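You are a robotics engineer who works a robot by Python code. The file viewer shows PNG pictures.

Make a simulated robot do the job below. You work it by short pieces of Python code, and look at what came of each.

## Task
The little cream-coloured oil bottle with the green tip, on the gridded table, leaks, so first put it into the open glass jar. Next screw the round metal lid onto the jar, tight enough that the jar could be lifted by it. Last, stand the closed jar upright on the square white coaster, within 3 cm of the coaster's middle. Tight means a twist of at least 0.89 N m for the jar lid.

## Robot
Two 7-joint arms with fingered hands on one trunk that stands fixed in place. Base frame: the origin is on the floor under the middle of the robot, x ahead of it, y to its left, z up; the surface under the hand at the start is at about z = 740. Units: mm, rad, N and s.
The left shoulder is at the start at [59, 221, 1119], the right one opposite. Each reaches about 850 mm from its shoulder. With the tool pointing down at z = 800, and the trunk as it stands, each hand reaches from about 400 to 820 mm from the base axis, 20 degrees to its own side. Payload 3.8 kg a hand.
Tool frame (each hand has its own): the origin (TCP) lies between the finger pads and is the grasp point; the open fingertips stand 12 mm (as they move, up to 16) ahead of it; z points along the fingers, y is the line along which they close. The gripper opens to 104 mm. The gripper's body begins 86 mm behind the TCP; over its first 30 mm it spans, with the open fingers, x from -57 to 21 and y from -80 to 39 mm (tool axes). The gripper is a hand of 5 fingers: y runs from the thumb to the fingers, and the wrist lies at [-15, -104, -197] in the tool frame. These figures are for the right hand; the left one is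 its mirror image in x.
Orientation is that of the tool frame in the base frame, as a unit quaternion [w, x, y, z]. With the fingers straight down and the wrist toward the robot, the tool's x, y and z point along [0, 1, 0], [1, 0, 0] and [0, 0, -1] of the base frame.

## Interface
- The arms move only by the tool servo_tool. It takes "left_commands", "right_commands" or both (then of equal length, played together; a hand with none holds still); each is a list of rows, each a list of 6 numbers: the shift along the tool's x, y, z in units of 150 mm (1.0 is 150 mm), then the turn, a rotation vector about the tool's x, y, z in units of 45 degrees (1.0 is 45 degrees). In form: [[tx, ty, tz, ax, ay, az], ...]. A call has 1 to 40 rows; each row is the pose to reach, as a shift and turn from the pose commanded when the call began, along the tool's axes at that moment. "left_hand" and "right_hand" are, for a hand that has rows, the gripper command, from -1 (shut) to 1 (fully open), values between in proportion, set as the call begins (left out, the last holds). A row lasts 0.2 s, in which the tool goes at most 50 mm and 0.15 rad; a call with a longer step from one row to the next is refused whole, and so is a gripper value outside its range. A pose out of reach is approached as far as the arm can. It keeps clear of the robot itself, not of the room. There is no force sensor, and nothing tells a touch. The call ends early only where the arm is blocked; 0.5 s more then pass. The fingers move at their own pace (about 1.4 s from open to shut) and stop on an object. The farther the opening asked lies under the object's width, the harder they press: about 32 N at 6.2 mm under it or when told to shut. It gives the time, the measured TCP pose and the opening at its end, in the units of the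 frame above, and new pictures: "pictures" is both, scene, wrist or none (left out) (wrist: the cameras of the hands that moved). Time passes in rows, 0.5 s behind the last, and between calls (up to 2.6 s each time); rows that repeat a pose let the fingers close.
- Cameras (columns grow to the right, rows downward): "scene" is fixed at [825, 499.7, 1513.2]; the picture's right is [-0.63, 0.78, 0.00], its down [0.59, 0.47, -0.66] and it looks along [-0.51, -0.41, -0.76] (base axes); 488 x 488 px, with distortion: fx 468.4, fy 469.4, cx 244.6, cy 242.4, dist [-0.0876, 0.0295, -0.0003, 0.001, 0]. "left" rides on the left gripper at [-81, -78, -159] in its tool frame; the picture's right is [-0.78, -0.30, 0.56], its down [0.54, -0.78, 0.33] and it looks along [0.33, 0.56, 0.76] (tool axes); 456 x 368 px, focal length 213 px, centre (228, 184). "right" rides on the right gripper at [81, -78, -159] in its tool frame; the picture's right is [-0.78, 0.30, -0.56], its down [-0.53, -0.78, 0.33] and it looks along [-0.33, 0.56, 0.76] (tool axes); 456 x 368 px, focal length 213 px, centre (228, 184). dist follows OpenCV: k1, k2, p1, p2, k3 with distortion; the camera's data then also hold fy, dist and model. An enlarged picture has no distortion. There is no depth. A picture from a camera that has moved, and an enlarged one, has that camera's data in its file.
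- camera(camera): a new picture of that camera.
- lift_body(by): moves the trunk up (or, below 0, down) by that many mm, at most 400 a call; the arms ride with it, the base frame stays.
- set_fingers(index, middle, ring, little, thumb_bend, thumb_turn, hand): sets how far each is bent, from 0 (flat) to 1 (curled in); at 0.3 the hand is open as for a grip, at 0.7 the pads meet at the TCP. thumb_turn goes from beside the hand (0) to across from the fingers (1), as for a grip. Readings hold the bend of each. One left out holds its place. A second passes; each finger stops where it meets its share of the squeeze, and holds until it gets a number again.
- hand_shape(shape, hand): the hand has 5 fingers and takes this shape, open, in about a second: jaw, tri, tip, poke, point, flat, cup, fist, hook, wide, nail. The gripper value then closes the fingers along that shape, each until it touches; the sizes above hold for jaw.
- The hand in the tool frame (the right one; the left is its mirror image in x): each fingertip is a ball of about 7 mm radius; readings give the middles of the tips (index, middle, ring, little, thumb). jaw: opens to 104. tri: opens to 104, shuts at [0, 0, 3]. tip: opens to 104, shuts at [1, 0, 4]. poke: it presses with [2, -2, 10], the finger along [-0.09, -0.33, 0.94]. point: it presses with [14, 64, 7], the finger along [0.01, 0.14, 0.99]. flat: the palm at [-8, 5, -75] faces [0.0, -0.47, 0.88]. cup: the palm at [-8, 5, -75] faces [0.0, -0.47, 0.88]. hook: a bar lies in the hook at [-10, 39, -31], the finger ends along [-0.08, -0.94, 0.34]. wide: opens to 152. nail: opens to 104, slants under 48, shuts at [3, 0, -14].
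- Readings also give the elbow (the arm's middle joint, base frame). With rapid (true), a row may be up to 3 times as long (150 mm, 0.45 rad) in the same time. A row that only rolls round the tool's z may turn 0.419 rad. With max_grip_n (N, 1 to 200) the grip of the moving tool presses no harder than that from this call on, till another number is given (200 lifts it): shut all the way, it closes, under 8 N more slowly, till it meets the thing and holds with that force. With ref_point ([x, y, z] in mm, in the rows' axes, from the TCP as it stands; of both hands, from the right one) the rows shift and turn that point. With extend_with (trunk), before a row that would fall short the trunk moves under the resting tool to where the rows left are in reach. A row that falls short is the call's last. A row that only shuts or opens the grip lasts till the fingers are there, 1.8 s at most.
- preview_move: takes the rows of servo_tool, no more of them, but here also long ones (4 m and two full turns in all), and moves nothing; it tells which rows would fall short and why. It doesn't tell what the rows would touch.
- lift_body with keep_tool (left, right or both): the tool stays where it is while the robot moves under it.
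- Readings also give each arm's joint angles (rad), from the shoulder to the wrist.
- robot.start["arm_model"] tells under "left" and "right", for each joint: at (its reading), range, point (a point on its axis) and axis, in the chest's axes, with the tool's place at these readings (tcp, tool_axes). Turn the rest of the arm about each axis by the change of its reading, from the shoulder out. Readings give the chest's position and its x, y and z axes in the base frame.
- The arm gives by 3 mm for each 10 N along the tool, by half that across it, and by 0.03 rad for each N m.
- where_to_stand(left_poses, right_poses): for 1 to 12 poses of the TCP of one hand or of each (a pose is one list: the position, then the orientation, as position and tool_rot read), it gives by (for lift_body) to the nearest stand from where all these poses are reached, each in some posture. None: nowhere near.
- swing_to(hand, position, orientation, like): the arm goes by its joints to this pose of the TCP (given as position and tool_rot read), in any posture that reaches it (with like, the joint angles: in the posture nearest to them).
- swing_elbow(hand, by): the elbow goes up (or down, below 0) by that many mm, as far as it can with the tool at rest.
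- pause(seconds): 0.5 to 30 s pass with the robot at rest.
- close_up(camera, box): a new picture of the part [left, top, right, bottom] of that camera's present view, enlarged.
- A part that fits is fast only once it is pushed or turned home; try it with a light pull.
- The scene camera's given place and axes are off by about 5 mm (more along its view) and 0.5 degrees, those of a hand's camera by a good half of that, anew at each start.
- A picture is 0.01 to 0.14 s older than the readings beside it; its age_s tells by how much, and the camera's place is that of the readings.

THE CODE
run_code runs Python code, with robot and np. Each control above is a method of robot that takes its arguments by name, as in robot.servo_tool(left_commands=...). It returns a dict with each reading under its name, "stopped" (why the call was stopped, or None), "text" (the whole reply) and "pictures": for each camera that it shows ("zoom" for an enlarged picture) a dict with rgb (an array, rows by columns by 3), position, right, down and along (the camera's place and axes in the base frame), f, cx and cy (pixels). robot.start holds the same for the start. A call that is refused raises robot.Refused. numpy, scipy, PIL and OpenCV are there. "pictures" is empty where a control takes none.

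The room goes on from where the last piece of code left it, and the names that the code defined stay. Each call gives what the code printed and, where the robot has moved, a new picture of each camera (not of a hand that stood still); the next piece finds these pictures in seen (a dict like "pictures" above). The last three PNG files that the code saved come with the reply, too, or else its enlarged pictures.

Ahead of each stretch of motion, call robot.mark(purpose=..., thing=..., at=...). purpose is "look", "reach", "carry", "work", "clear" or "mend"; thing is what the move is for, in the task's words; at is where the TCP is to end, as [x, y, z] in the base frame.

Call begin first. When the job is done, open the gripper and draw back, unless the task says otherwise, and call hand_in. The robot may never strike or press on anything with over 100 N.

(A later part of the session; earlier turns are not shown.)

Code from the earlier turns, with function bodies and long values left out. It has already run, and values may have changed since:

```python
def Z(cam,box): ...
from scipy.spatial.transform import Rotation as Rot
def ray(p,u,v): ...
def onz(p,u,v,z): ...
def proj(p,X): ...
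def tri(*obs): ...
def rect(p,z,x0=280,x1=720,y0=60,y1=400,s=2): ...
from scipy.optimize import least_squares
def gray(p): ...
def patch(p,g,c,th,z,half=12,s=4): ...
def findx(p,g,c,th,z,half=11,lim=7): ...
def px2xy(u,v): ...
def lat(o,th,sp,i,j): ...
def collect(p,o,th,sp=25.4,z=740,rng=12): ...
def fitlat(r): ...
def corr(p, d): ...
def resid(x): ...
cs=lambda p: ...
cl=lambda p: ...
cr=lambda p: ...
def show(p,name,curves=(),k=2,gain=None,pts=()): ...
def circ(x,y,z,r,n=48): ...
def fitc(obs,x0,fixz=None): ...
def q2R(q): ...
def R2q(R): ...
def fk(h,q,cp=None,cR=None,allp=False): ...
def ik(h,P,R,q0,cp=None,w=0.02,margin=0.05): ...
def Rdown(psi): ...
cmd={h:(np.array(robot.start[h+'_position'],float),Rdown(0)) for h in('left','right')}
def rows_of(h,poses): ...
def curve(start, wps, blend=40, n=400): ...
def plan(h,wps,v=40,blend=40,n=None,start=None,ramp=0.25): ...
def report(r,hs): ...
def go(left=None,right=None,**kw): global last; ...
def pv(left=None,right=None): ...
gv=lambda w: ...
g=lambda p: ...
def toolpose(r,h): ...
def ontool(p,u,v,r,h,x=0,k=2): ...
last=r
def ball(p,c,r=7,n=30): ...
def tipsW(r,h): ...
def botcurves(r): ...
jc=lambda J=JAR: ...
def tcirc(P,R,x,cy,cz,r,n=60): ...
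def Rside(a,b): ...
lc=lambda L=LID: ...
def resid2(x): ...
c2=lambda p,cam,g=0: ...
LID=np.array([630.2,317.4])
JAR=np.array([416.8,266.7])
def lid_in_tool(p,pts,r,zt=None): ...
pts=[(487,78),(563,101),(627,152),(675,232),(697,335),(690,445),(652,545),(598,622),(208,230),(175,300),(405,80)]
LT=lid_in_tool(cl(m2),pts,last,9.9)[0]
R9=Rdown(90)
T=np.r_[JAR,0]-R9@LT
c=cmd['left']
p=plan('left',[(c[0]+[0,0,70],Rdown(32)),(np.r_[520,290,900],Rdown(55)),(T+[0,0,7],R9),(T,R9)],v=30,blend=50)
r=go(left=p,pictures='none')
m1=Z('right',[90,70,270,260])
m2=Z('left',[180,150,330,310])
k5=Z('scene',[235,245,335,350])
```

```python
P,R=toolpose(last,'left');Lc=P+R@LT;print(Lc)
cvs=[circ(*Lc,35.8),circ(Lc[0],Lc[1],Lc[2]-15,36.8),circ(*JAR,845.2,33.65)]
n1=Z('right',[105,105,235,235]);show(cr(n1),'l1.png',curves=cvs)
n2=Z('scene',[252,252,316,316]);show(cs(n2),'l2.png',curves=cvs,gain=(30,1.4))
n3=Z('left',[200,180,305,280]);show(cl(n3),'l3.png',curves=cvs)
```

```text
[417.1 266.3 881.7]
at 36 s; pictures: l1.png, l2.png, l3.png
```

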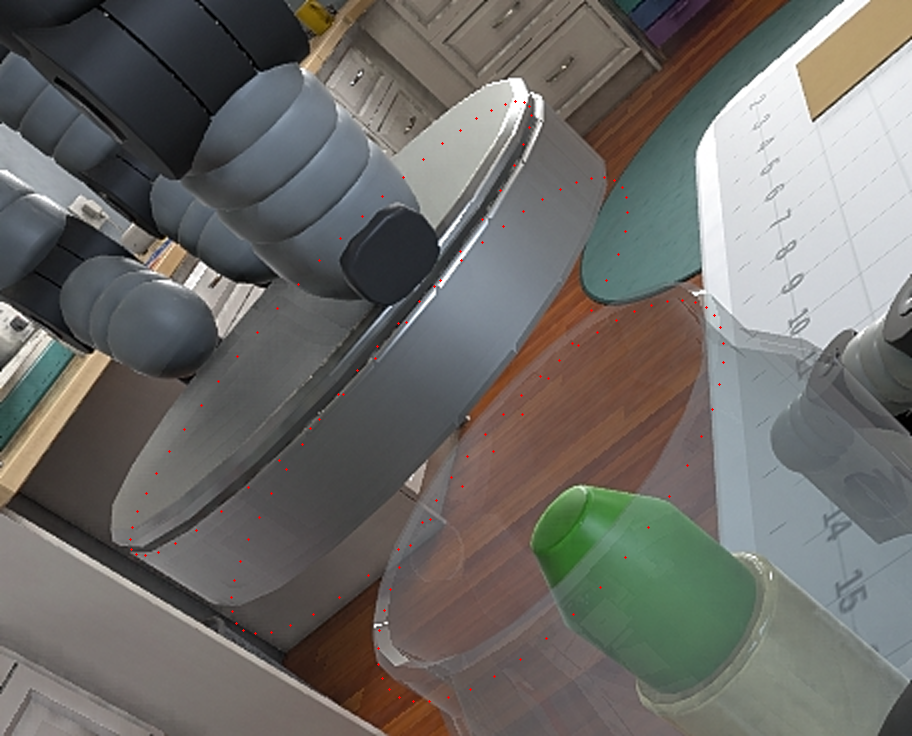

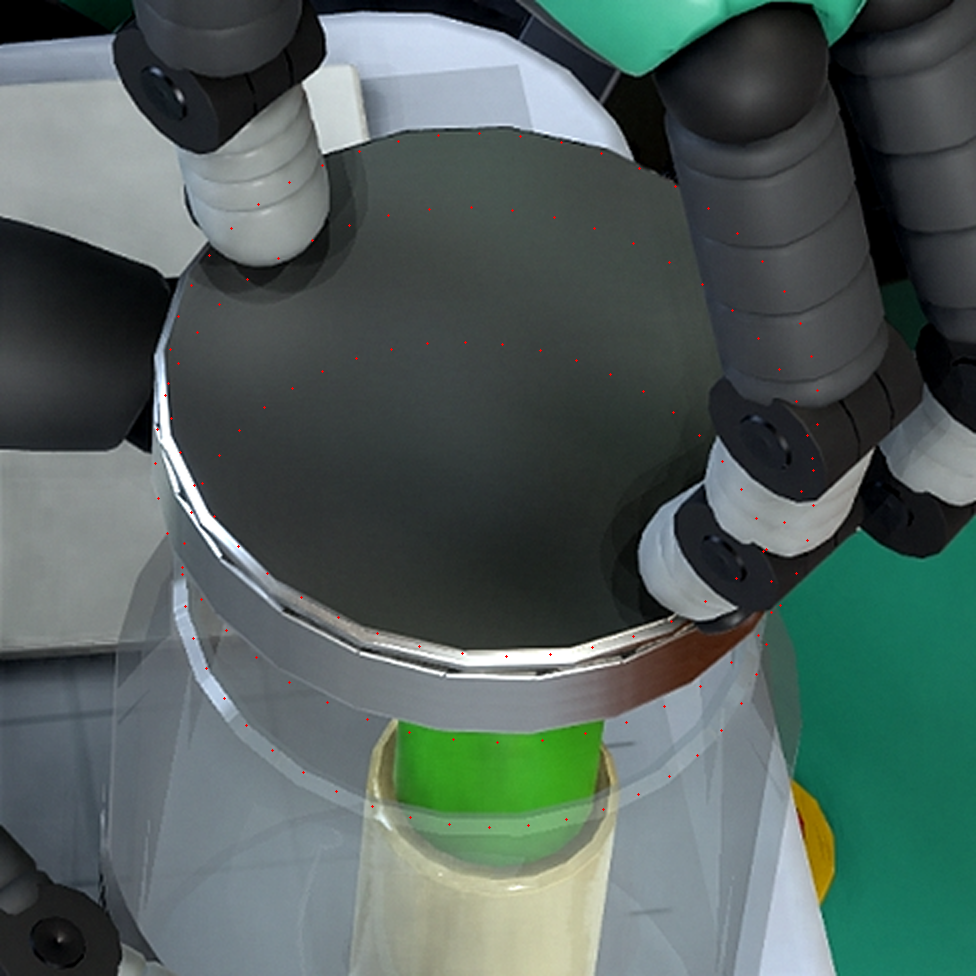

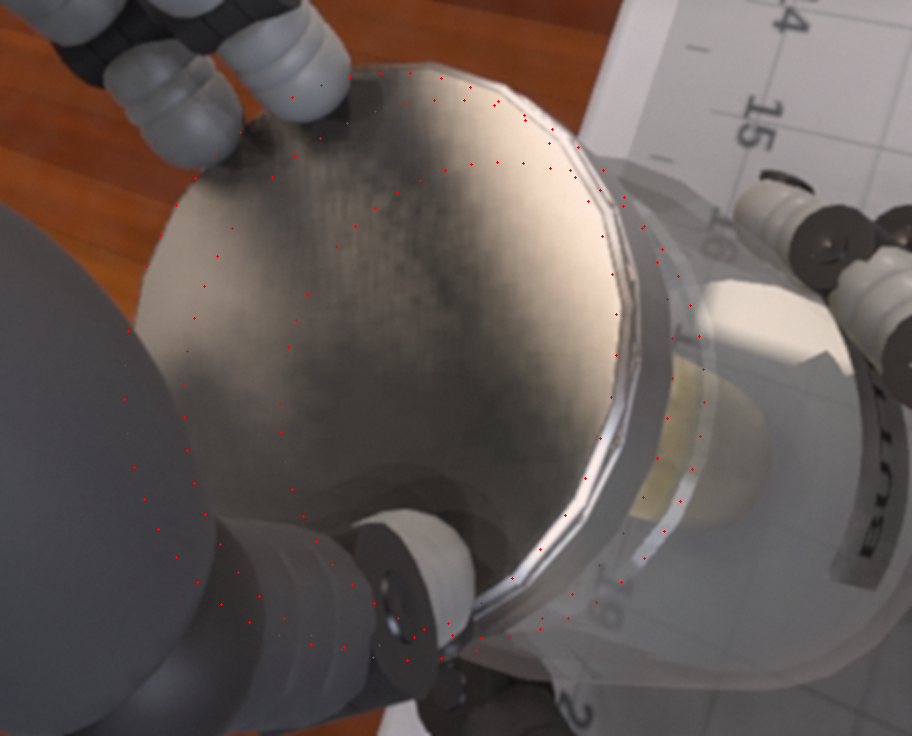

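```python
def fit3(obs,x0,r):
    t=np.linspace(0,2*np.pi,720,endpoint=False)
    def f(q):
        C=np.c_[q[0]+r*np.cos(t),q[1]+r*np.sin(t),np.full(len(t),q[2])];out=[]
        for p,pts,k in obs:
            uv=proj(p,C);sc=np.linalg.norm(C.mean(0)-p['position'])/p['f']
            for u,v in pts:
                a=np.array([(u+.5)/k-.5,(v+.5)/k-.5]);i=np.argmin(np.linalg.norm(uv-a,axis=1))
                tg=uv[(i+1)%720]-uv[i-1];tg/=np.linalg.norm(tg);d=a-uv[i];out.append((tg[0]*d[1]-tg[1]*d[0])*sc)
        return np.array(out)
    s=least_squares(f,x0,diff_step=1e-4);return s.x,s.fun.round(1)
lo_r=(cr(n1),[(510,79),(470,94),(400,148),(215,355),(160,425),(118,490),(113,535),(150,520),(240,448),(480,185),(513,115)],2)
lo_s=(cs(n2),[(415,130),(510,128),(603,148),(168,355),(172,432),(205,505),(272,572),(358,621),(460,649),(565,646),(660,620)],2)
lo_l=(cl(n3),[(430,68),(500,94),(558,142),(604,222),(622,312),(610,410),(570,500),(515,570),(150,265),(190,190)],2)
ro_r=(cr(n1),[(690,285),(640,292),(560,335),(470,425),(400,530),(375,625),(390,668),(440,675),(710,310)],2)
ro_s=(cs(n2),[(172,605),(188,665),(222,718),(290,775),(375,818),(480,836),(590,822),(680,775),(745,700)],2)
ro_l=(cl(n3),[(655,220),(700,300),(718,390),(705,470),(680,525),(642,567)],2)
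for nm,sel in(('all',(0,1,2)),('r+s',(0,1)),('s+l',(1,2)),('r+l',(0,2))):
    a=fit3([(lo_r,lo_s,lo_l)[i] for i in sel],Lc,35.7);b=fit3([(ro_r,ro_s,ro_l)[i] for i in sel],[*JAR,845],33.6)
    print(nm,a[0],b[0],'d',a[0]-b[0],np.abs(a[1]).mean().round(2),np.abs(b[1]).mean().round(2))
```

```text
all [418.48 266.08 884.41] [419.25 266.99 846.98] d [-0.77 -0.91 37.44] 0.39 0.53
r+s [418.26 266.71 884.5 ] [419.2  267.66 847.12] d [-0.93 -0.95 37.38] 0.29 0.34
s+l [418.11 266.08 883.36] [418.41 266.58 844.73] d [-0.31 -0.5  38.63] 0.34 0.27
r+l [418.43 265.5  884.61] [418.86 265.89 847.68] d [-0.43 -0.38 36.93] 0.46 0.47
at 36 s; pictures: none, as the robot has not moved
```

```python
Pm,_=toolpose(last,'left');AX=Pm[:2]+[0.6,0.7]   # where the TCP should read at yaw 90
c=cmd['left']
robot.mark(purpose='carry',thing='round metal lid',at=[*AX,857])
T=np.r_[c[0][:2]+[0.6,0.7],857.0]
r=go(left=plan('left',[(T,R9)],n=6,ramp=0.4),pictures='none')
print('off',np.array(r['left_position'])[:2]-AX, r['right_position'],r['right_tool_rot'])
n1=Z('right',[125,125,255,255]);show(cr(n1),'l1.png',curves=[circ(419,267.3,847,33.6)])
n2=Z('scene',[250,262,314,326]);show(cs(n2),'l2.png',gain=(30,1.4))
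```

```text
t 37.4 stopped None
left [416.3 268.8 862.6] err [-0.92 -0.3   5.6 ] rot err [0.012, -0.008, -0.002] w 39.1
  tips [[-8.9, 28.2, 4.0], [9.7, 31.0, 3.2], [25.0, -5.8, -58.4], [35.6, -8.6, -64.7], [-1.3, -20.3, 0.3]] bend [0.54, 0.51, 0.98, 0.98, 0.57, 1.0] q [1.963, 0.949, -1.991, 2.142, 1.285, -1.901, 2.731]
off [-1.2  0.1] [416.8, 265.6, 792.4] [-0.5, 0.469, 0.622, 0.379]
at 37 s; pictures: scene, left, l1.png, l2.png
```

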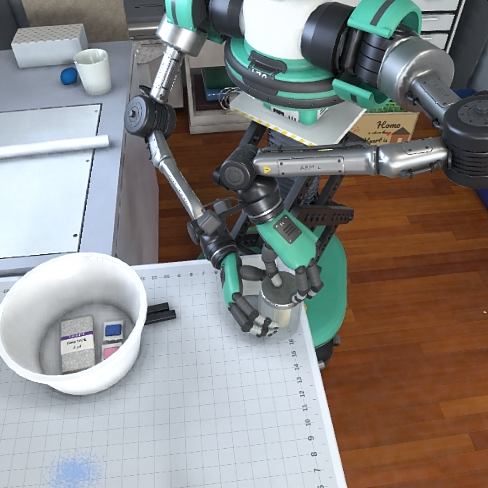

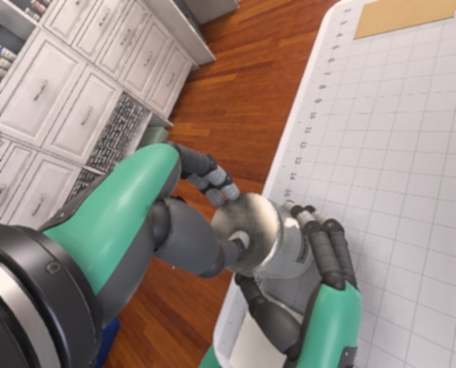

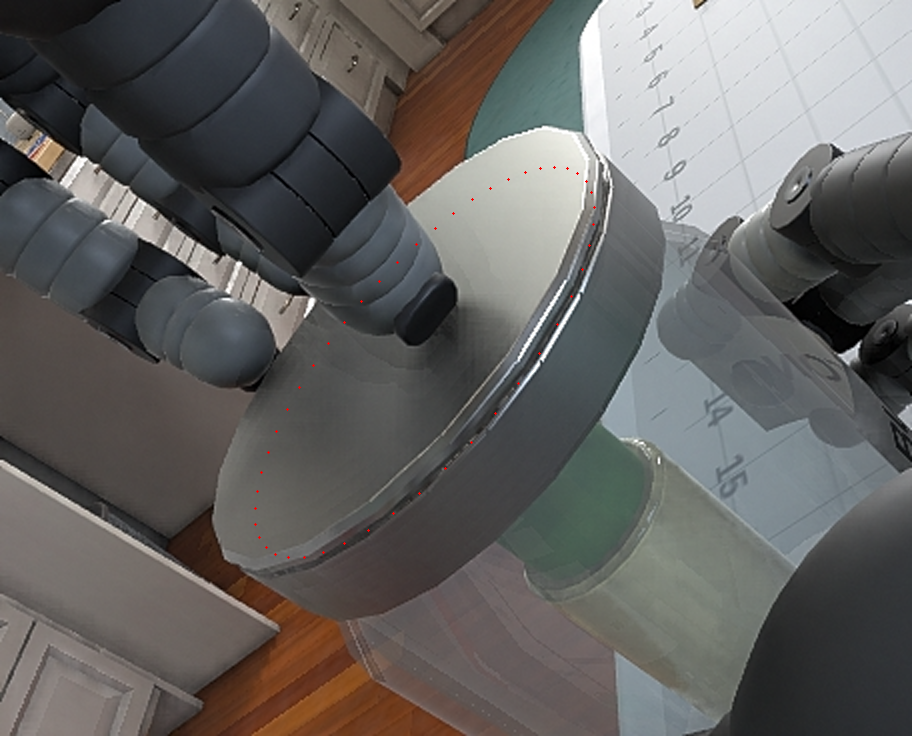

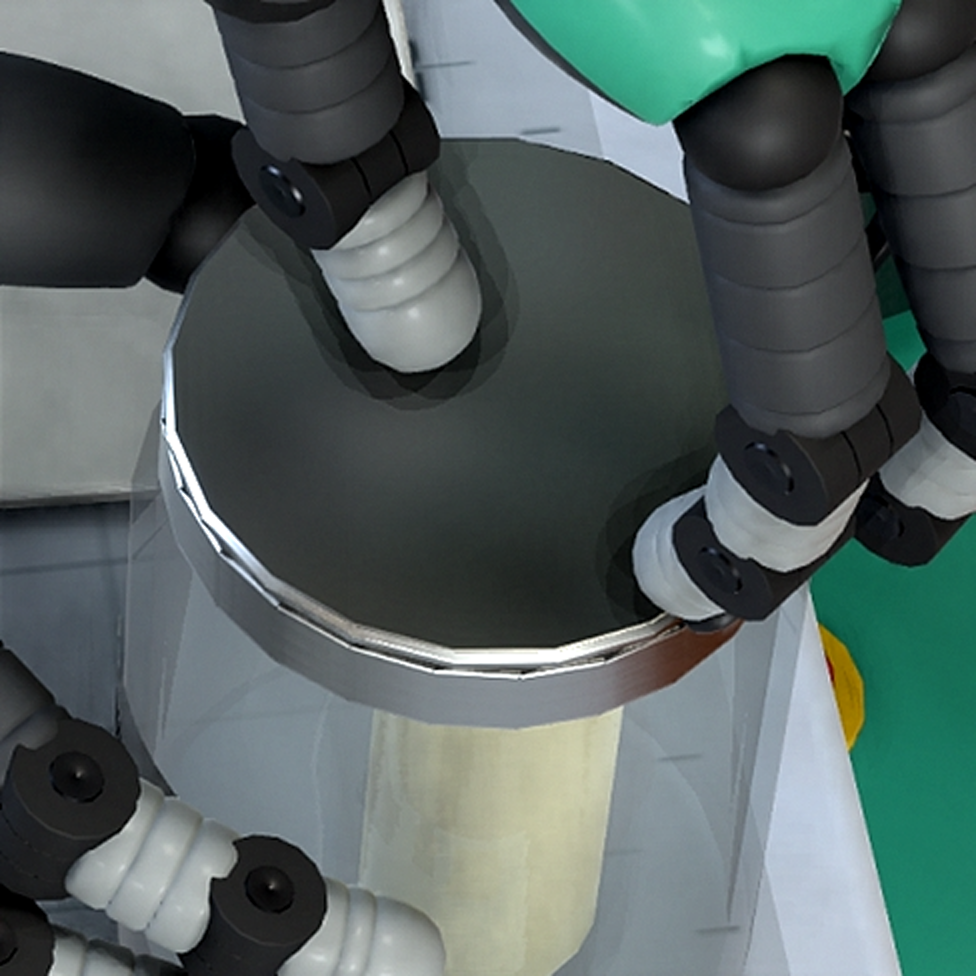

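```python
def fit5(obs,x0,r):
    t=np.linspace(0,2*np.pi,1440,endpoint=False)
    def f(q):
        C=np.c_[q[0]+r*np.cos(t),q[1]+r*np.sin(t),q[2]+r*np.cos(t)*q[3]/100+r*np.sin(t)*q[4]/100];out=[]
        for p,pts,k in obs:
            uv=proj(p,C);sc=np.linalg.norm(C.mean(0)-p['position'])/p['f']
            for u,v in pts:
                a=np.array([(u+.5)/k-.5,(v+.5)/k-.5]);i=np.argmin(np.linalg.norm(uv-a,axis=1))
                tg=uv[(i+1)%1440]-uv[i-1];tg/=np.linalg.norm(tg);d=a-uv[i];out.append((tg[0]*d[1]-tg[1]*d[0])*sc)
        return np.array(out)
    s=least_squares(f,[*x0,0.1,0.1],diff_step=1e-4);return s.x,np.abs(s.fun).mean().round(2)
lo_r2=(cr(n1),[(545,128),(505,142),(440,180),(245,418),(222,468),(214,520),(226,552),(265,560),(310,547),(370,500),(440,435),(510,350),(560,255),(585,185),(575,137)],2)
lo_s2=(cs(n2),[(510,139),(600,158),(680,200),(195,285),(174,360),(178,437),(213,512),(277,577),(358,623),(460,649),(565,646),(650,618)],2)
print('before',fit5([lo_r,lo_s],Lc,35.7));print('rim',fit5([ro_r,ro_s],[*JAR,846],33.6))
print('now',fit5([lo_r2,lo_s2],[*JAR,855],35.7), fit3([lo_r2,lo_s2],[*JAR,855],35.7)[0])
print(last['text'])
n3=Z('left',[190,170,320,290]);show(cl(n3),'l3.png')
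```

```text
before (array([418.24, 266.72, 884.49,  -0.8 ,   0.46]), np.float64(0.26))
rim (array([419.17, 267.79, 846.78,  -0.25,   2.29]), np.float64(0.27))
now (array([418.32, 264.41, 852.66,   0.5 ,  -0.25]), np.float64(0.22)) [418.32 264.41 852.67]
time_s: 37.4
left_position: [416.3, 268.8, 862.6]
left_tool_rot: [0.004, 0.001, 1.0, 0.006]
left_grip_width: 39.1
left_shape: tri
left_bend: [0.54, 0.51, 0.98, 0.98, 0.57, 1.0]
left_fingertips: [[-8.9, 28.2, 4.0], [9.7, 31.0, 3.2], [25.0, -5.8, -58.4], [35.6, -8.6, -64.7], [-1.3, -20.3, 0.3]]
left_joint angles: [1.963, 0.949, -1.991, 2.142, 1.285, -1.901, 2.731]
left_elbow: [250.0, 444.7, 1147.9]
right_position: [416.8, 265.6, 792.4]
right_tool_rot: [-0.5, 0.469, 0.622, 0.379]
right_grip_width: 70.1
right_shape: jaw
right_bend: [0.42, 0.42, 0.42, 0.46, 0.46, 0.99]
right_fingertips: [[6.6, 44.0, 4.0], [-11.7, 44.4, 3.7], [-27.4, 44.1, -0.2], [-43.4, 40.3, -11.5], [1.4, -42.5, 3.2]]
right_joint angles: [0.789, 0.18, -1.333, 1.431, -2.491, 0.051, -1.714]
right_elbow: [233.2, -246.6, 881.5]
left joints allow a turn about the tool's z of: [5.411, -0.349]
trunk travel left (down, up): [-200.0, 256.0]
chest position: [19.7, 0.1, 1124.4]
chest axes: [[0.9848, 0.0001, -0.1738], [-0.0001, 1.0, 0.0003], [0.1738, -0.0002, 0.9848]]
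at 37 s; pictures: l3.png
```

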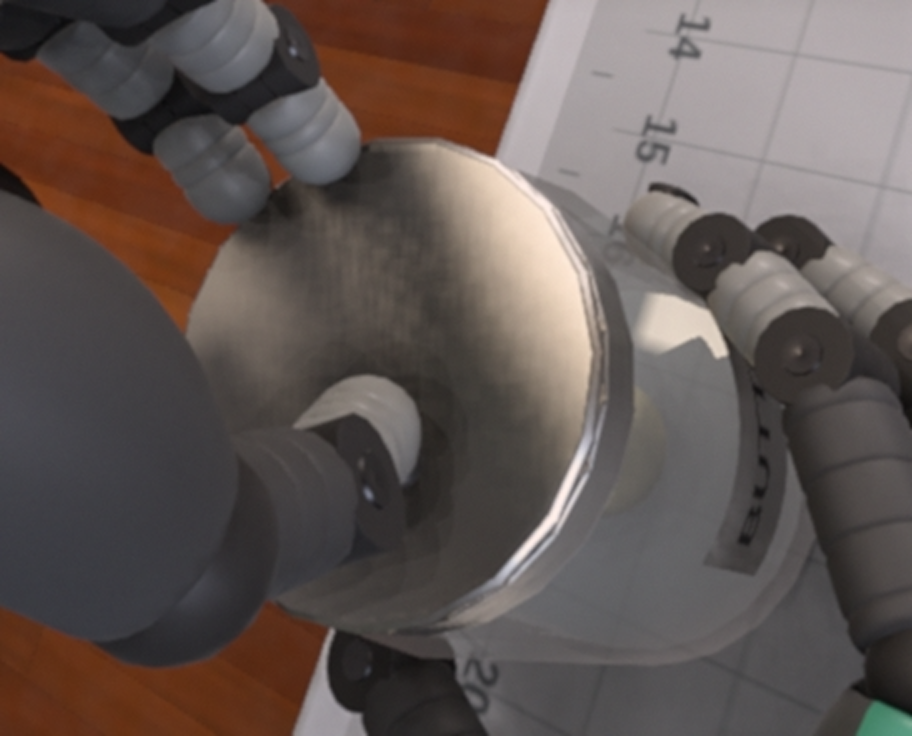

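```python
n2b=Z('scene',[242,265,322,345]);n3b=Z('left',[215,185,330,295])
J0=np.array([418.3,264.4])
cv=lambda J:[circ(*J,741,39.9,72),circ(*J,826,40,72),circ(*J,852.7,35.7,72)]
show(cs(n2b),'l2.png',curves=cv(J0),gain=(50,1.6));show(cl(n3b),'l3.png',curves=cv(J0),gain=(30,1.4))
n1b=Z('right',[140,135,280,300]);show(cr(n1b),'l1.png',curves=cv(J0))
```

```text
at 37 s; pictures: l2.png, l3.png, l1.png
```

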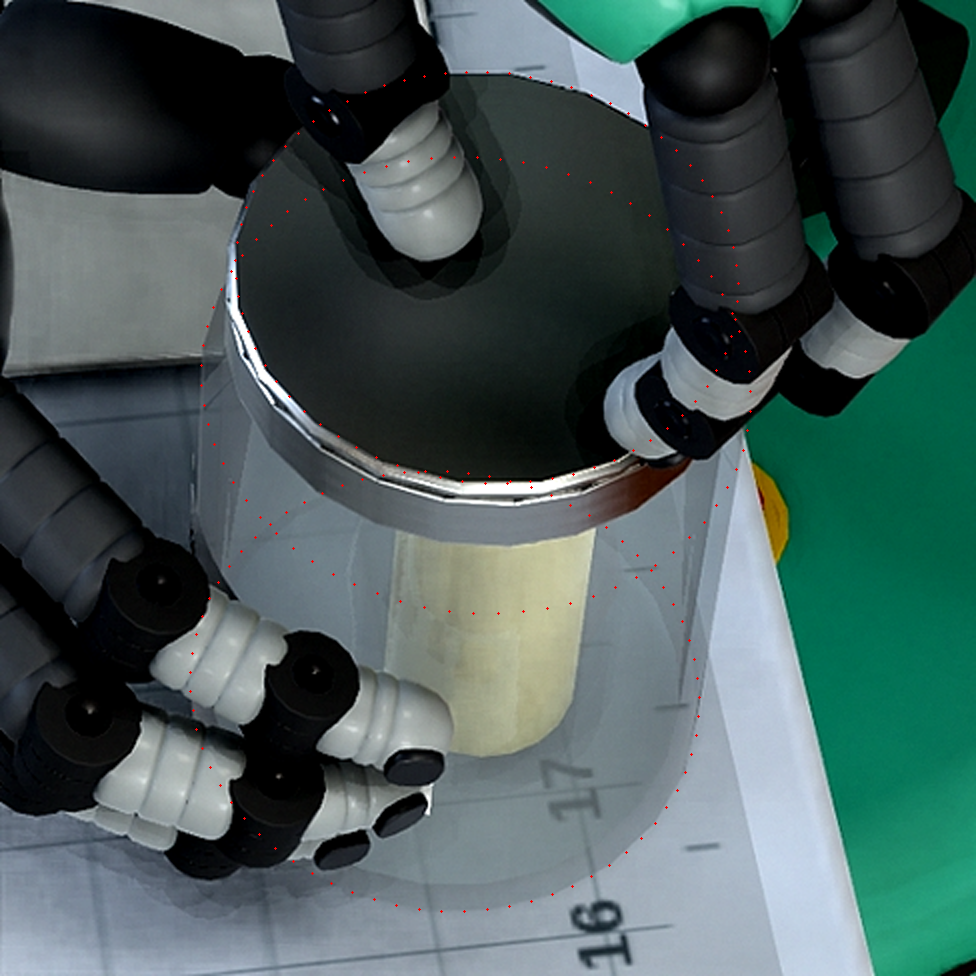

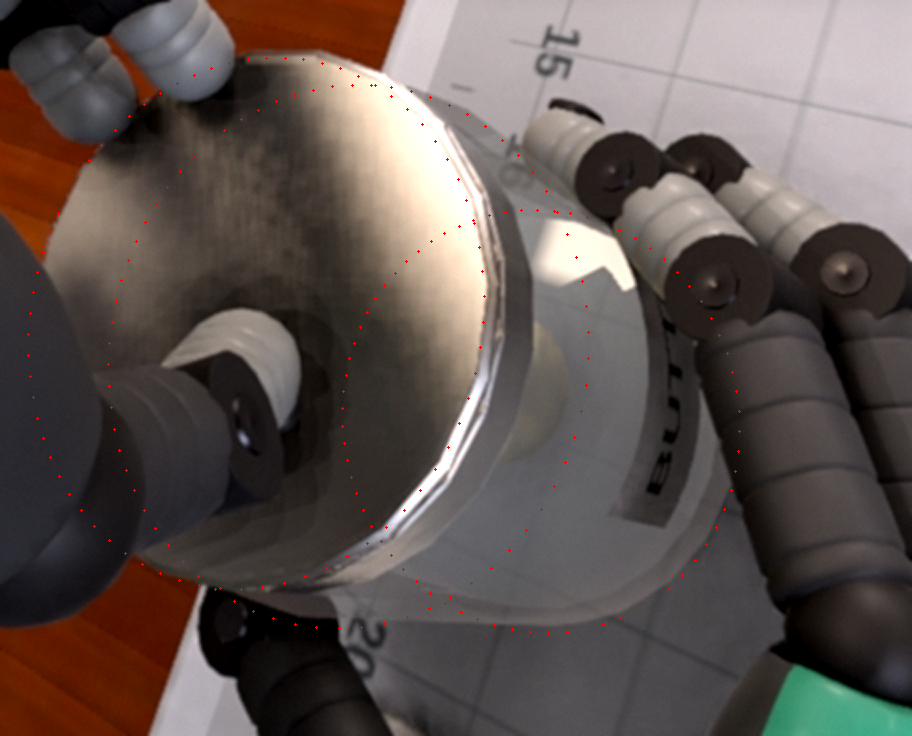

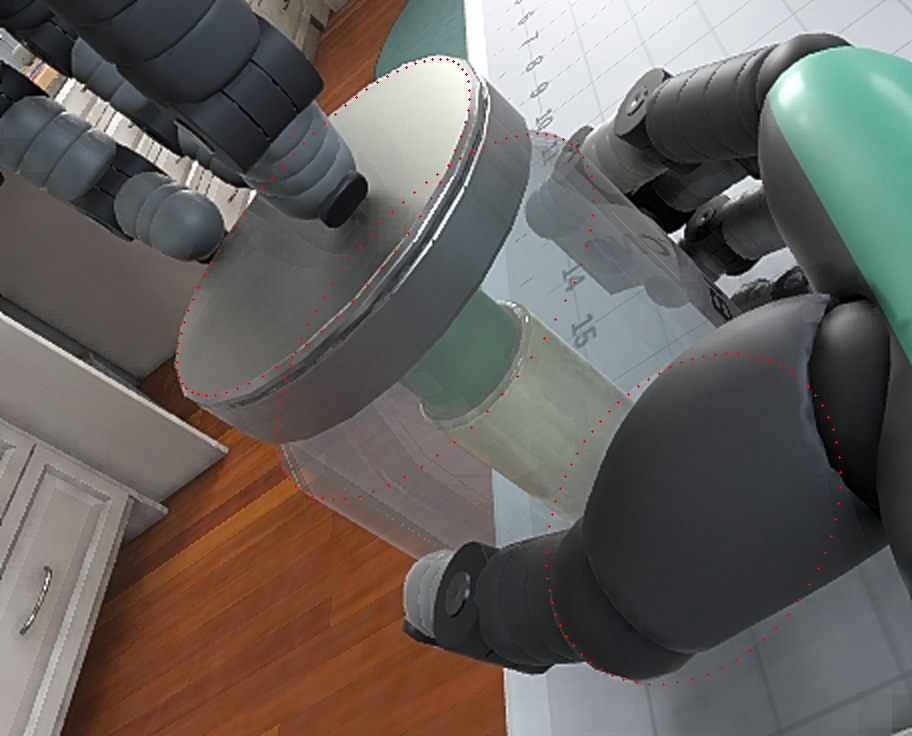

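```python
AXL=np.array([418.3,265.2])
for ps0 in(90,100):
    seq=[(np.r_[AXL,866],Rdown(ps0)),(np.r_[AXL,854],Rdown(ps0))]+[(np.r_[AXL,854],Rdown(s_)) for s_ in range(ps0-10,-230,-10)]
    print(ps0,len(seq));pv(left=seq)
```

```text
90 33
left hand would fall short: row 21, 22, 23, 24, 25, 26, 27, 28, 29, 30, 31, 32, 33 (row 21: joint 6, 7 at its end (1 is at the shoulder); short by 1.0 mm and 2.583 rad; another posture of the arm reaches the last pose; with extend_with the robot looks for a place from which the rows are in reach)
left fingertips at the last pose, as now bent (base frame): [[402.0, 289.0, 851.0], [388.0, 277.0, 851.0], [406.0, 241.0, 914.0], [401.0, 232.0, 920.0], [434.0, 252.0, 854.0]]
100 34
left hand would fall short: row 22, 23, 24, 25, 26, 27, 28, 29, 30, 31, 32, 33, 34 (row 22: joint 6, 7 at its end (1 is at the shoulder); short by 1.0 mm and 2.583 rad; another posture of the arm reaches the last pose; with extend_with the robot looks for a place from which the rows are in reach)
left fingertips at the last pose, as now bent (base frame): [[402.0, 289.0, 851.0], [388.0, 277.0, 851.0], [406.0, 241.0, 914.0], [401.0, 232.0, 920.0], [434.0, 252.0, 854.0]]
at 37 s; pictures: scene
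```

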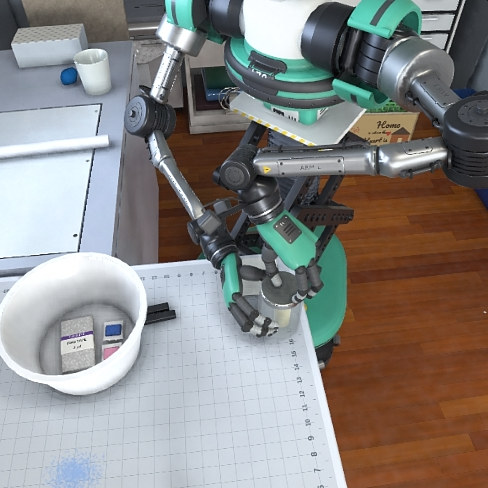

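```python
robot.mark(purpose='reach',thing='round metal lid',at=[*AXL,854])
c=cmd['left']
r=go(left=[(c[0]+[0.3,-1,7],Rdown(91)),(c[0]+[0.6,-2,11],Rdown(94))],pictures='none')
R10=Rdown(100)
T=np.r_[AXL+[0.3,0.4],855.0]
c=cmd['left']
r=go(left=[(c[0]+[0.3,-1,0],Rdown(97)),(np.r_[T[:2],867],Rdown(99.5)),(np.r_[T[:2],863],R10),(np.r_[T[:2],857.5],R10),(T,R10)],left_hand=gv(90),pictures='none')
n1=Z('right',[125,125,255,255]);show(cr(n1),'l1.png',curves=[ball(n1,t) for t in tipsW(r,'left')])
n2=Z('scene',[242,255,322,335]);show(cs(n2),'l2.png',curves=cv(J0),gain=(30,1.4))
print(tipsW(r,'left'))
```

```text
t 38.3 stopped None
left [419.  267.8 867.8] err [ 1.18  0.7  -0.2 ] rot err [0.002, 0.0001, -0.0018] w 41.8
  tips [[-8.6, 25.9, 4.4], [8.1, 30.9, 5.1], [24.7, -6.9, -56.0], [36.6, -7.7, -62.2], [-0.8, -29.2, 3.4]] bend [0.55, 0.51, 0.95, 0.96, 0.54, 1.0] q [1.96, 0.932, -1.963, 2.107, 1.344, -1.927, 2.777]
t 39.6 stopped None
left [419.  265.3 854.9] err [ 0.4 -0.3 -0.1] rot err [0.0022, -0.0018, -0.0043] w 90.7
  tips [[-9.1, 52.2, 4.1], [9.0, 51.7, 4.0], [24.7, -6.9, -56.0], [36.6, -7.7, -62.2], [1.0, -52.6, 3.3]] bend [0.35, 0.36, 0.95, 0.96, 0.35, 0.98] q [1.984, 0.885, -2.026, 2.056, 1.412, -1.888, 2.876]
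[array([419.13, 318.3 , 850.91]), array([401.38, 314.74, 850.97]), array([395.72, 254.19, 910.83]), array([384.12, 251.38, 917.01]), array([426.93, 213.3 , 851.5 ])]
at 40 s; pictures: scene, left, l1.png, l2.png
```

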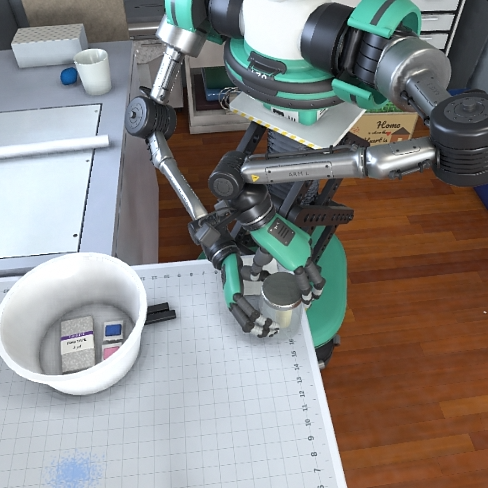

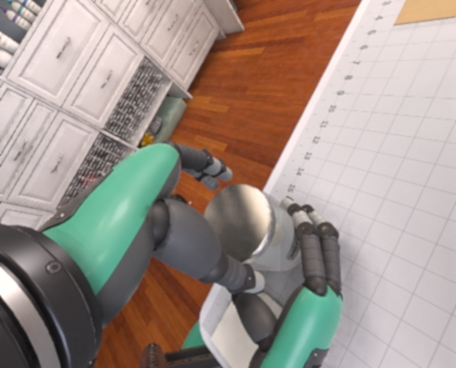

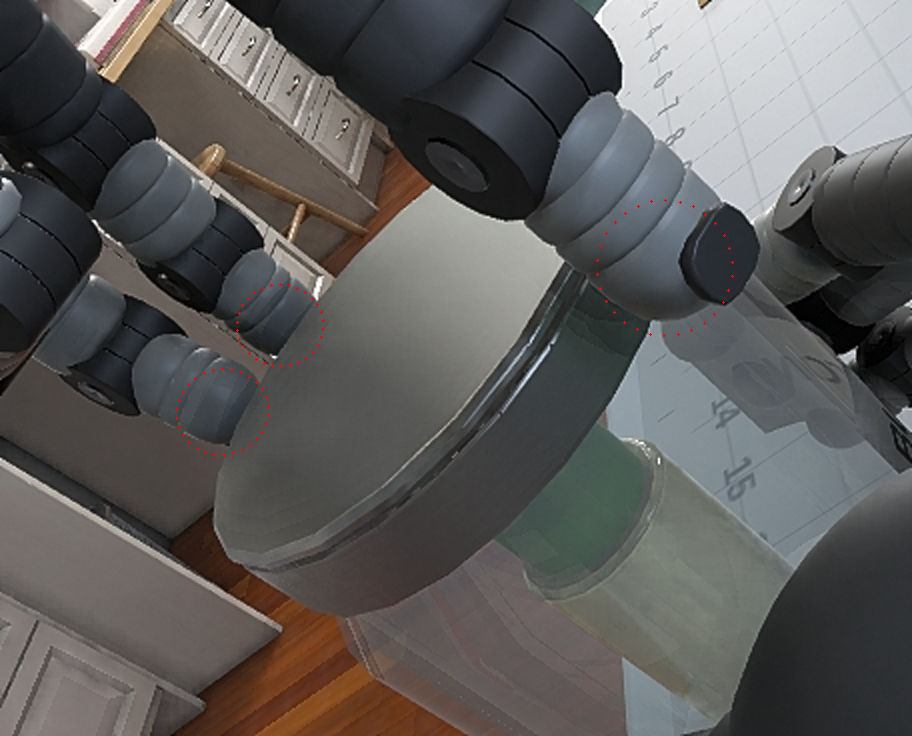

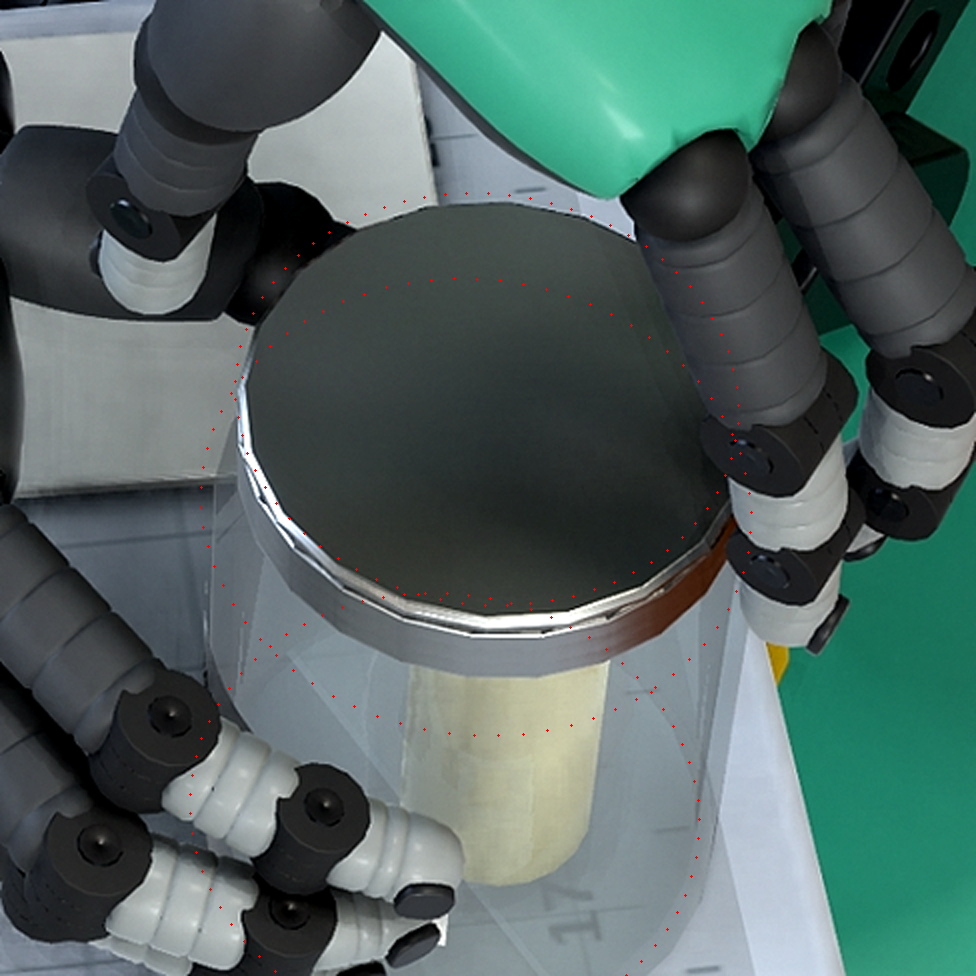

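```python
AXL=np.array([418.8,267.0])
c=cmd['left']
r=go(left=[(c[0]+[-0.2,1.6,-0.9],c[1])]*2,left_hand=gv(79),pictures='none')
r=go(left=[cmd['left']],left_hand=-1,max_grip_n=24,pictures='none')
n1=Z('right',[125,125,255,255]);show(cr(n1),'l1.png')
n2=Z('scene',[242,255,322,335]);show(cs(n2),'l2.png',gain=(30,1.4))
print([(t,np.linalg.norm(t[:2]-AXL).round(1)) for t in tipsW(r,'left')]);print(r['right_position'],r['right_tool_rot'])
```

```text
t 40.5 stopped None
left [417.8 266.6 855. ] err [-0.6 -0.6  0.9] rot err [0.0002, -0.002, -0.0043] w 78.8
  tips [[-8.1, 43.9, 3.9], [8.5, 44.3, 4.8], [24.7, -6.9, -56.0], [35.9, -7.5, -61.7], [-0.1, -43.7, 4.2]] bend [0.41, 0.41, 0.95, 0.97, 0.39, 0.99] q [1.984, 0.892, -2.03, 2.059, 1.405, -1.885, 2.873]
t 41.6 stopped None
left [417.7 266.8 854.9] err [-0.7 -0.4  0.8] rot err [0.0002, -0.002, -0.0043] w 70.0
  tips [[-8.7, 41.0, 3.7], [9.3, 39.9, 3.6], [25.6, -6.9, -58.0], [36.5, -7.8, -63.7], [1.3, -41.0, 3.2]] bend [0.44, 0.45, 0.96, 0.98, 0.42, 1.0] q [1.984, 0.892, -2.03, 2.059, 1.405, -1.885, 2.873]
[(array([419.33, 308.68, 851.21]), np.float64(41.7)), (array([401.78, 304.55, 851.27]), np.float64(41.2)), (array([393.52, 255.65, 912.85]), np.float64(27.7)), (array([382.92, 252.92, 918.53]), np.float64(38.5)), (array([423.37, 226.17, 851.7 ]), np.float64(41.1))]
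[415.8, 268.2, 792.6] [-0.501, 0.467, 0.622, 0.378]
at 42 s; pictures: scene, left, l1.png, l2.png
```

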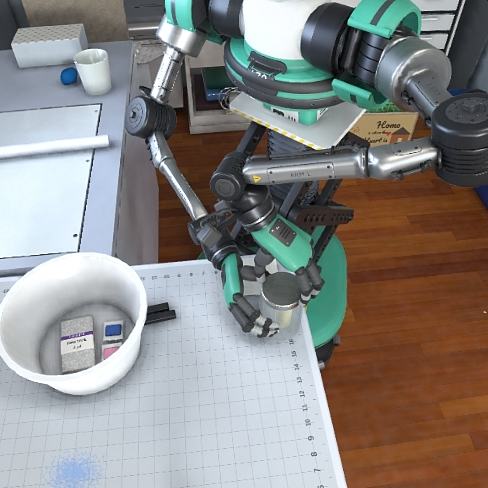

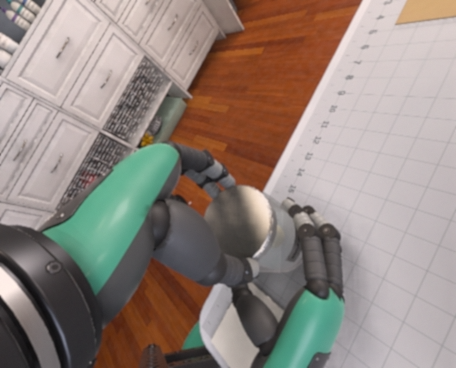

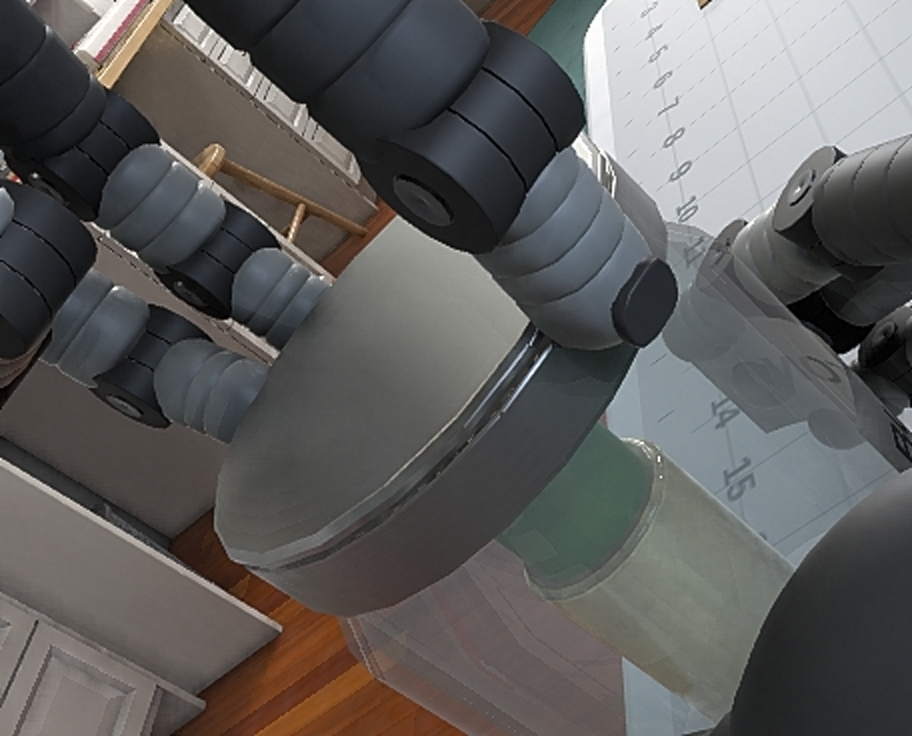

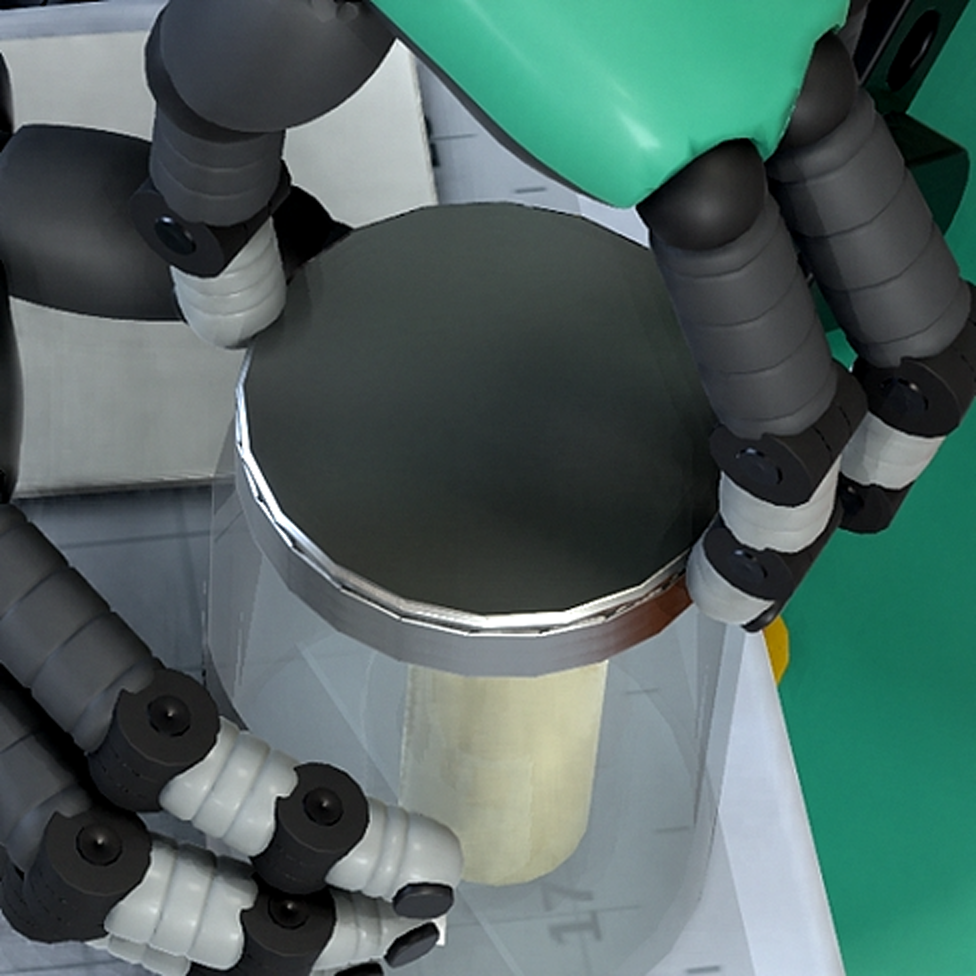

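```python
ref_r=n1
def screw(ps0,ps1,P0,P1,step=8.2):
    n=int(np.ceil(abs(ps1-ps0)/step));w=np.ones(n+2)
    if n>=3: w[[0,-1]]=0.33;w[[1,-2]]=0.67
    else: w=np.ones(n)
    u=np.cumsum(w)/w.sum()
    return [(P0+(P1-P0)*a,Rdown(ps0+(ps1-ps0)*a)) for a in u]
def twist(r):
    o=[]
    for h in('left','right'):
        o.append(Rot.from_matrix(q2R(r[h+'_tool_rot'])@cmd[h][1].T).as_rotvec()[2])
    print('yaw lag L %.4f R %.4f'%tuple(o),'right',r['right_position'],r['right_grip_width'],r['right_fingertips'])
    print([l for l in r['text'].split('\n') if 'allow' in l or 'elbow' in l])
twist(last)
c=cmd['left']
p=screw(100,-70,c[0],np.r_[AXL,c[0][2]-1.5])
pv(left=p)
robot.mark(purpose='work',thing='round metal lid',at=[*AXL,852.5])
r=go(left=p,pictures='none');twist(r)
n1=Z('right',[125,125,255,255]);show(cr(n1),'l1.png')
n2=Z('scene',[242,255,322,335]);show(cs(n2),'l2.png',gain=(30,1.4))
```

```text
yaw lag L -0.0043 R 0.0017 right [415.8, 268.2, 792.6] 70.1 [[4.7, 43.8, 4.3], [-11.3, 43.9, 3.7], [-27.5, 43.7, 0.8], [-43.4, 40.3, -11.5], [1.4, -42.5, 3.2]]
['left_elbow: [262.2, 433.3, 1152.0]', 'right_elbow: [233.5, -243.5, 880.4]', "left joints allow a turn about the tool's z of: [5.585, -0.175]"]
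every row is in reach
left fingertips at the last pose, as now bent (base frame): [[424.0, 224.0, 849.0], [440.0, 231.0, 849.0], [439.0, 281.0, 910.0], [449.0, 286.0, 917.0], [405.0, 305.0, 850.0]]
t 46.6 stopped None
left [419.3 265.3 852.3] err [ 0.5 -1.7 -0.3] rot err [-0.0039, -0.0007, -0.0013] w 64.1
  tips [[-9.5, 39.0, 3.9], [9.1, 39.2, 4.5], [25.4, -4.0, -66.1], [36.7, -5.4, -70.8], [-0.2, -40.9, 3.0]] bend [0.45, 0.46, 1.0, 1.0, 0.46, 1.0] q [1.969, 1.506, -2.011, 2.044, 1.99, -0.902, -0.901]
yaw lag L -0.0013 R -0.0035 right [415.8, 268.1, 792.5] 70.1 [[6.1, 43.9, 4.3], [-10.2, 43.8, 4.0], [-26.8, 44.2, -0.3], [-43.4, 40.3, -11.5], [-0.8, -42.9, 3.3]]
['left_elbow: [105.4, 510.3, 1114.5]', 'right_elbow: [231.6, -241.0, 885.3]', "left joints allow a turn about the tool's z of: [2.618, -3.142]"]
at 47 s; pictures: scene, left, l1.png, l2.png
```

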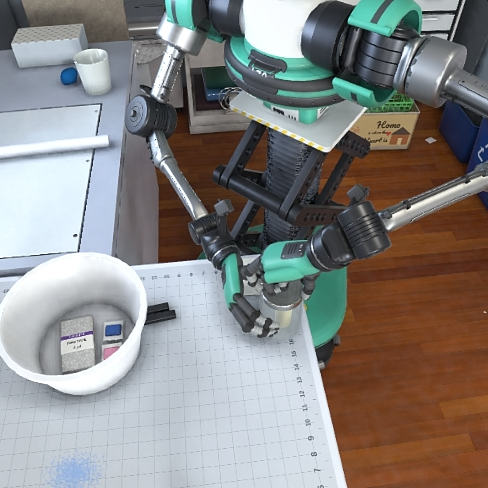

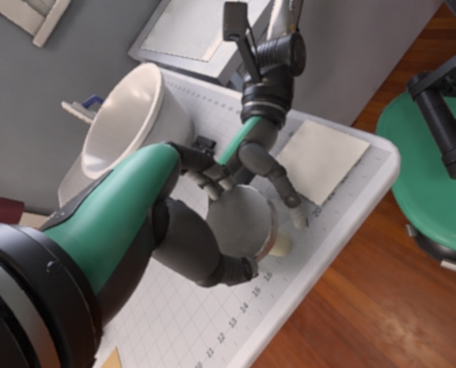

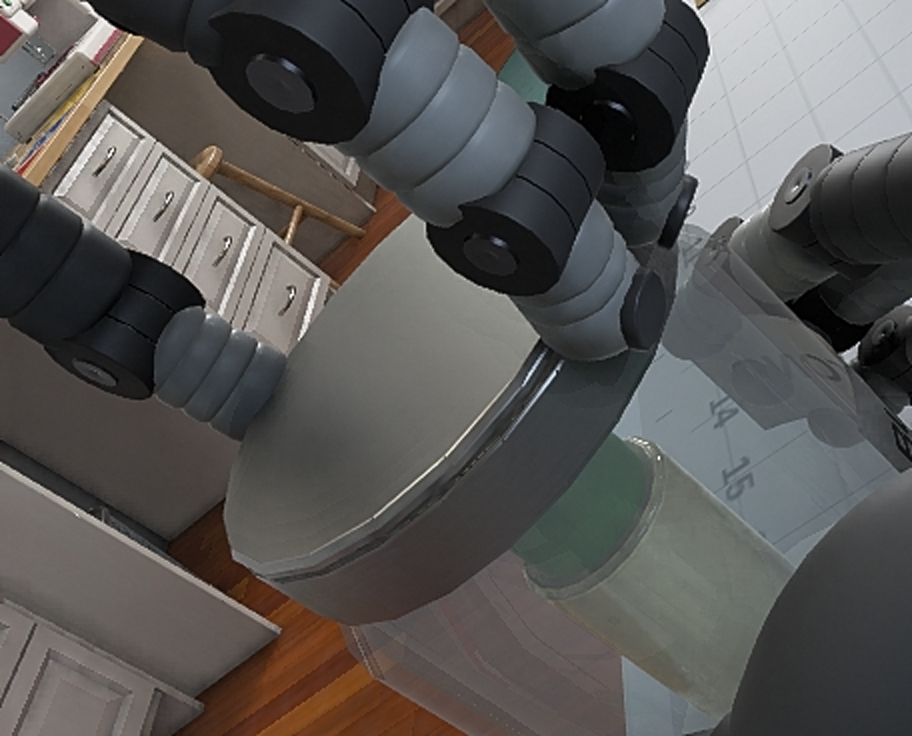

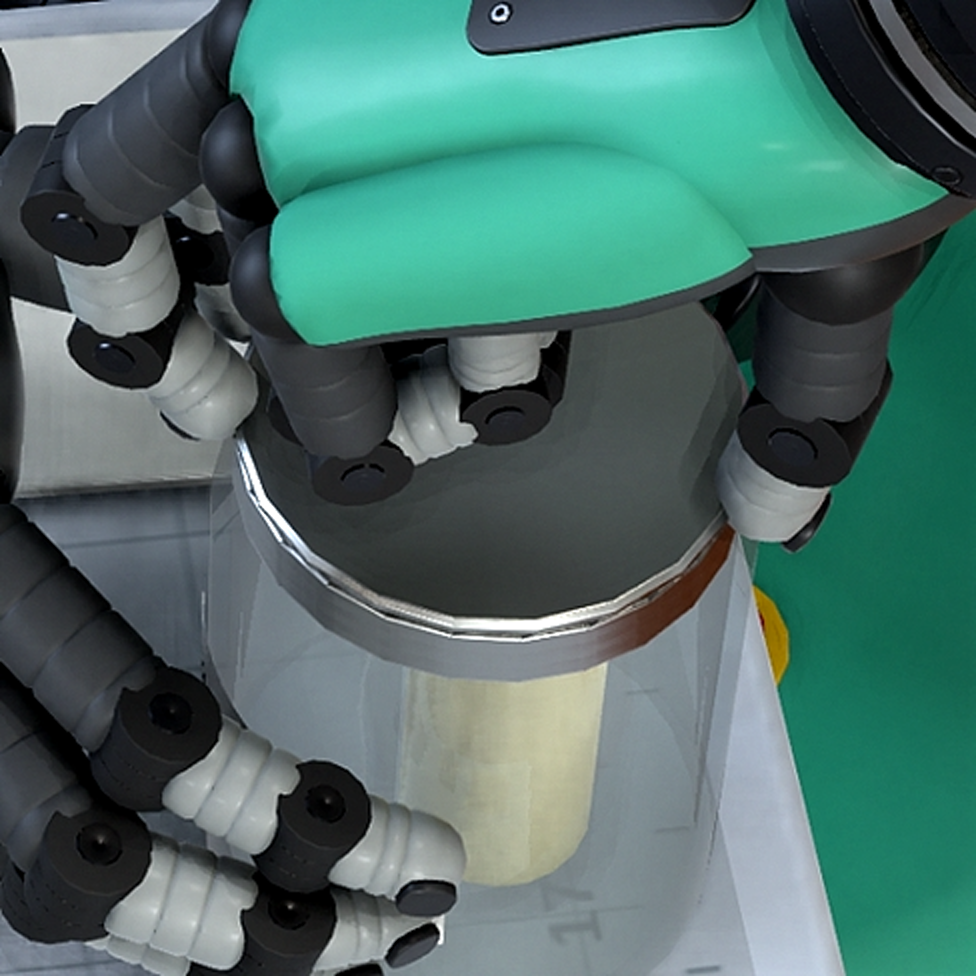

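```python
c=cmd['left']
p=screw(-70,-168,c[0],np.r_[AXL,c[0][2]-1.0])
q=pv(left=p)
if 'every row' in q['text']:
    r=go(left=p,pictures='none');twist(r)
    n1=Z('right',[125,125,255,255]);show(cr(n1),'l1.png')
    n2=Z('scene',[242,255,322,335]);show(cs(n2),'l2.png',gain=(30,1.4))
```

```text
every row is in reach
left fingertips at the last pose, as now bent (base frame): [[378.0, 267.0, 848.0], [382.0, 249.0, 848.0], [428.0, 241.0, 918.0], [431.0, 231.0, 923.0], [458.0, 274.0, 849.0]]
t 49.9 stopped None
left [418.7 261.6 857.6] err [-0.1 -5.4  6. ] rot err [-0.0056, -0.0006, 0.0131] w 50.1
  tips [[-5.7, 34.2, 3.3], [8.6, 35.5, 3.7], [25.4, -4.0, -66.1], [37.4, -5.2, -69.4], [-4.9, -32.9, 3.2]] bend [0.49, 0.48, 1.0, 1.0, 0.55, 0.98] q [1.972, 0.922, -2.047, 1.62, 2.185, -1.707, -2.318]
yaw lag L 0.0131 R -0.0115 right [415.5, 268.5, 792.3] 64.3 [[6.1, 43.9, 4.3], [-11.6, 43.9, 4.3], [-26.8, 44.2, -0.3], [-43.4, 40.3, -11.5], [-0.1, -41.4, 2.3]]
['left_elbow: [254.6, 437.5, 1150.6]', 'right_elbow: [228.7, -239.5, 876.8]', "left joints allow a turn about the tool's z of: [1.047, -4.887]"]
at 50 s; pictures: scene, right, left, l1.png, l2.png
```

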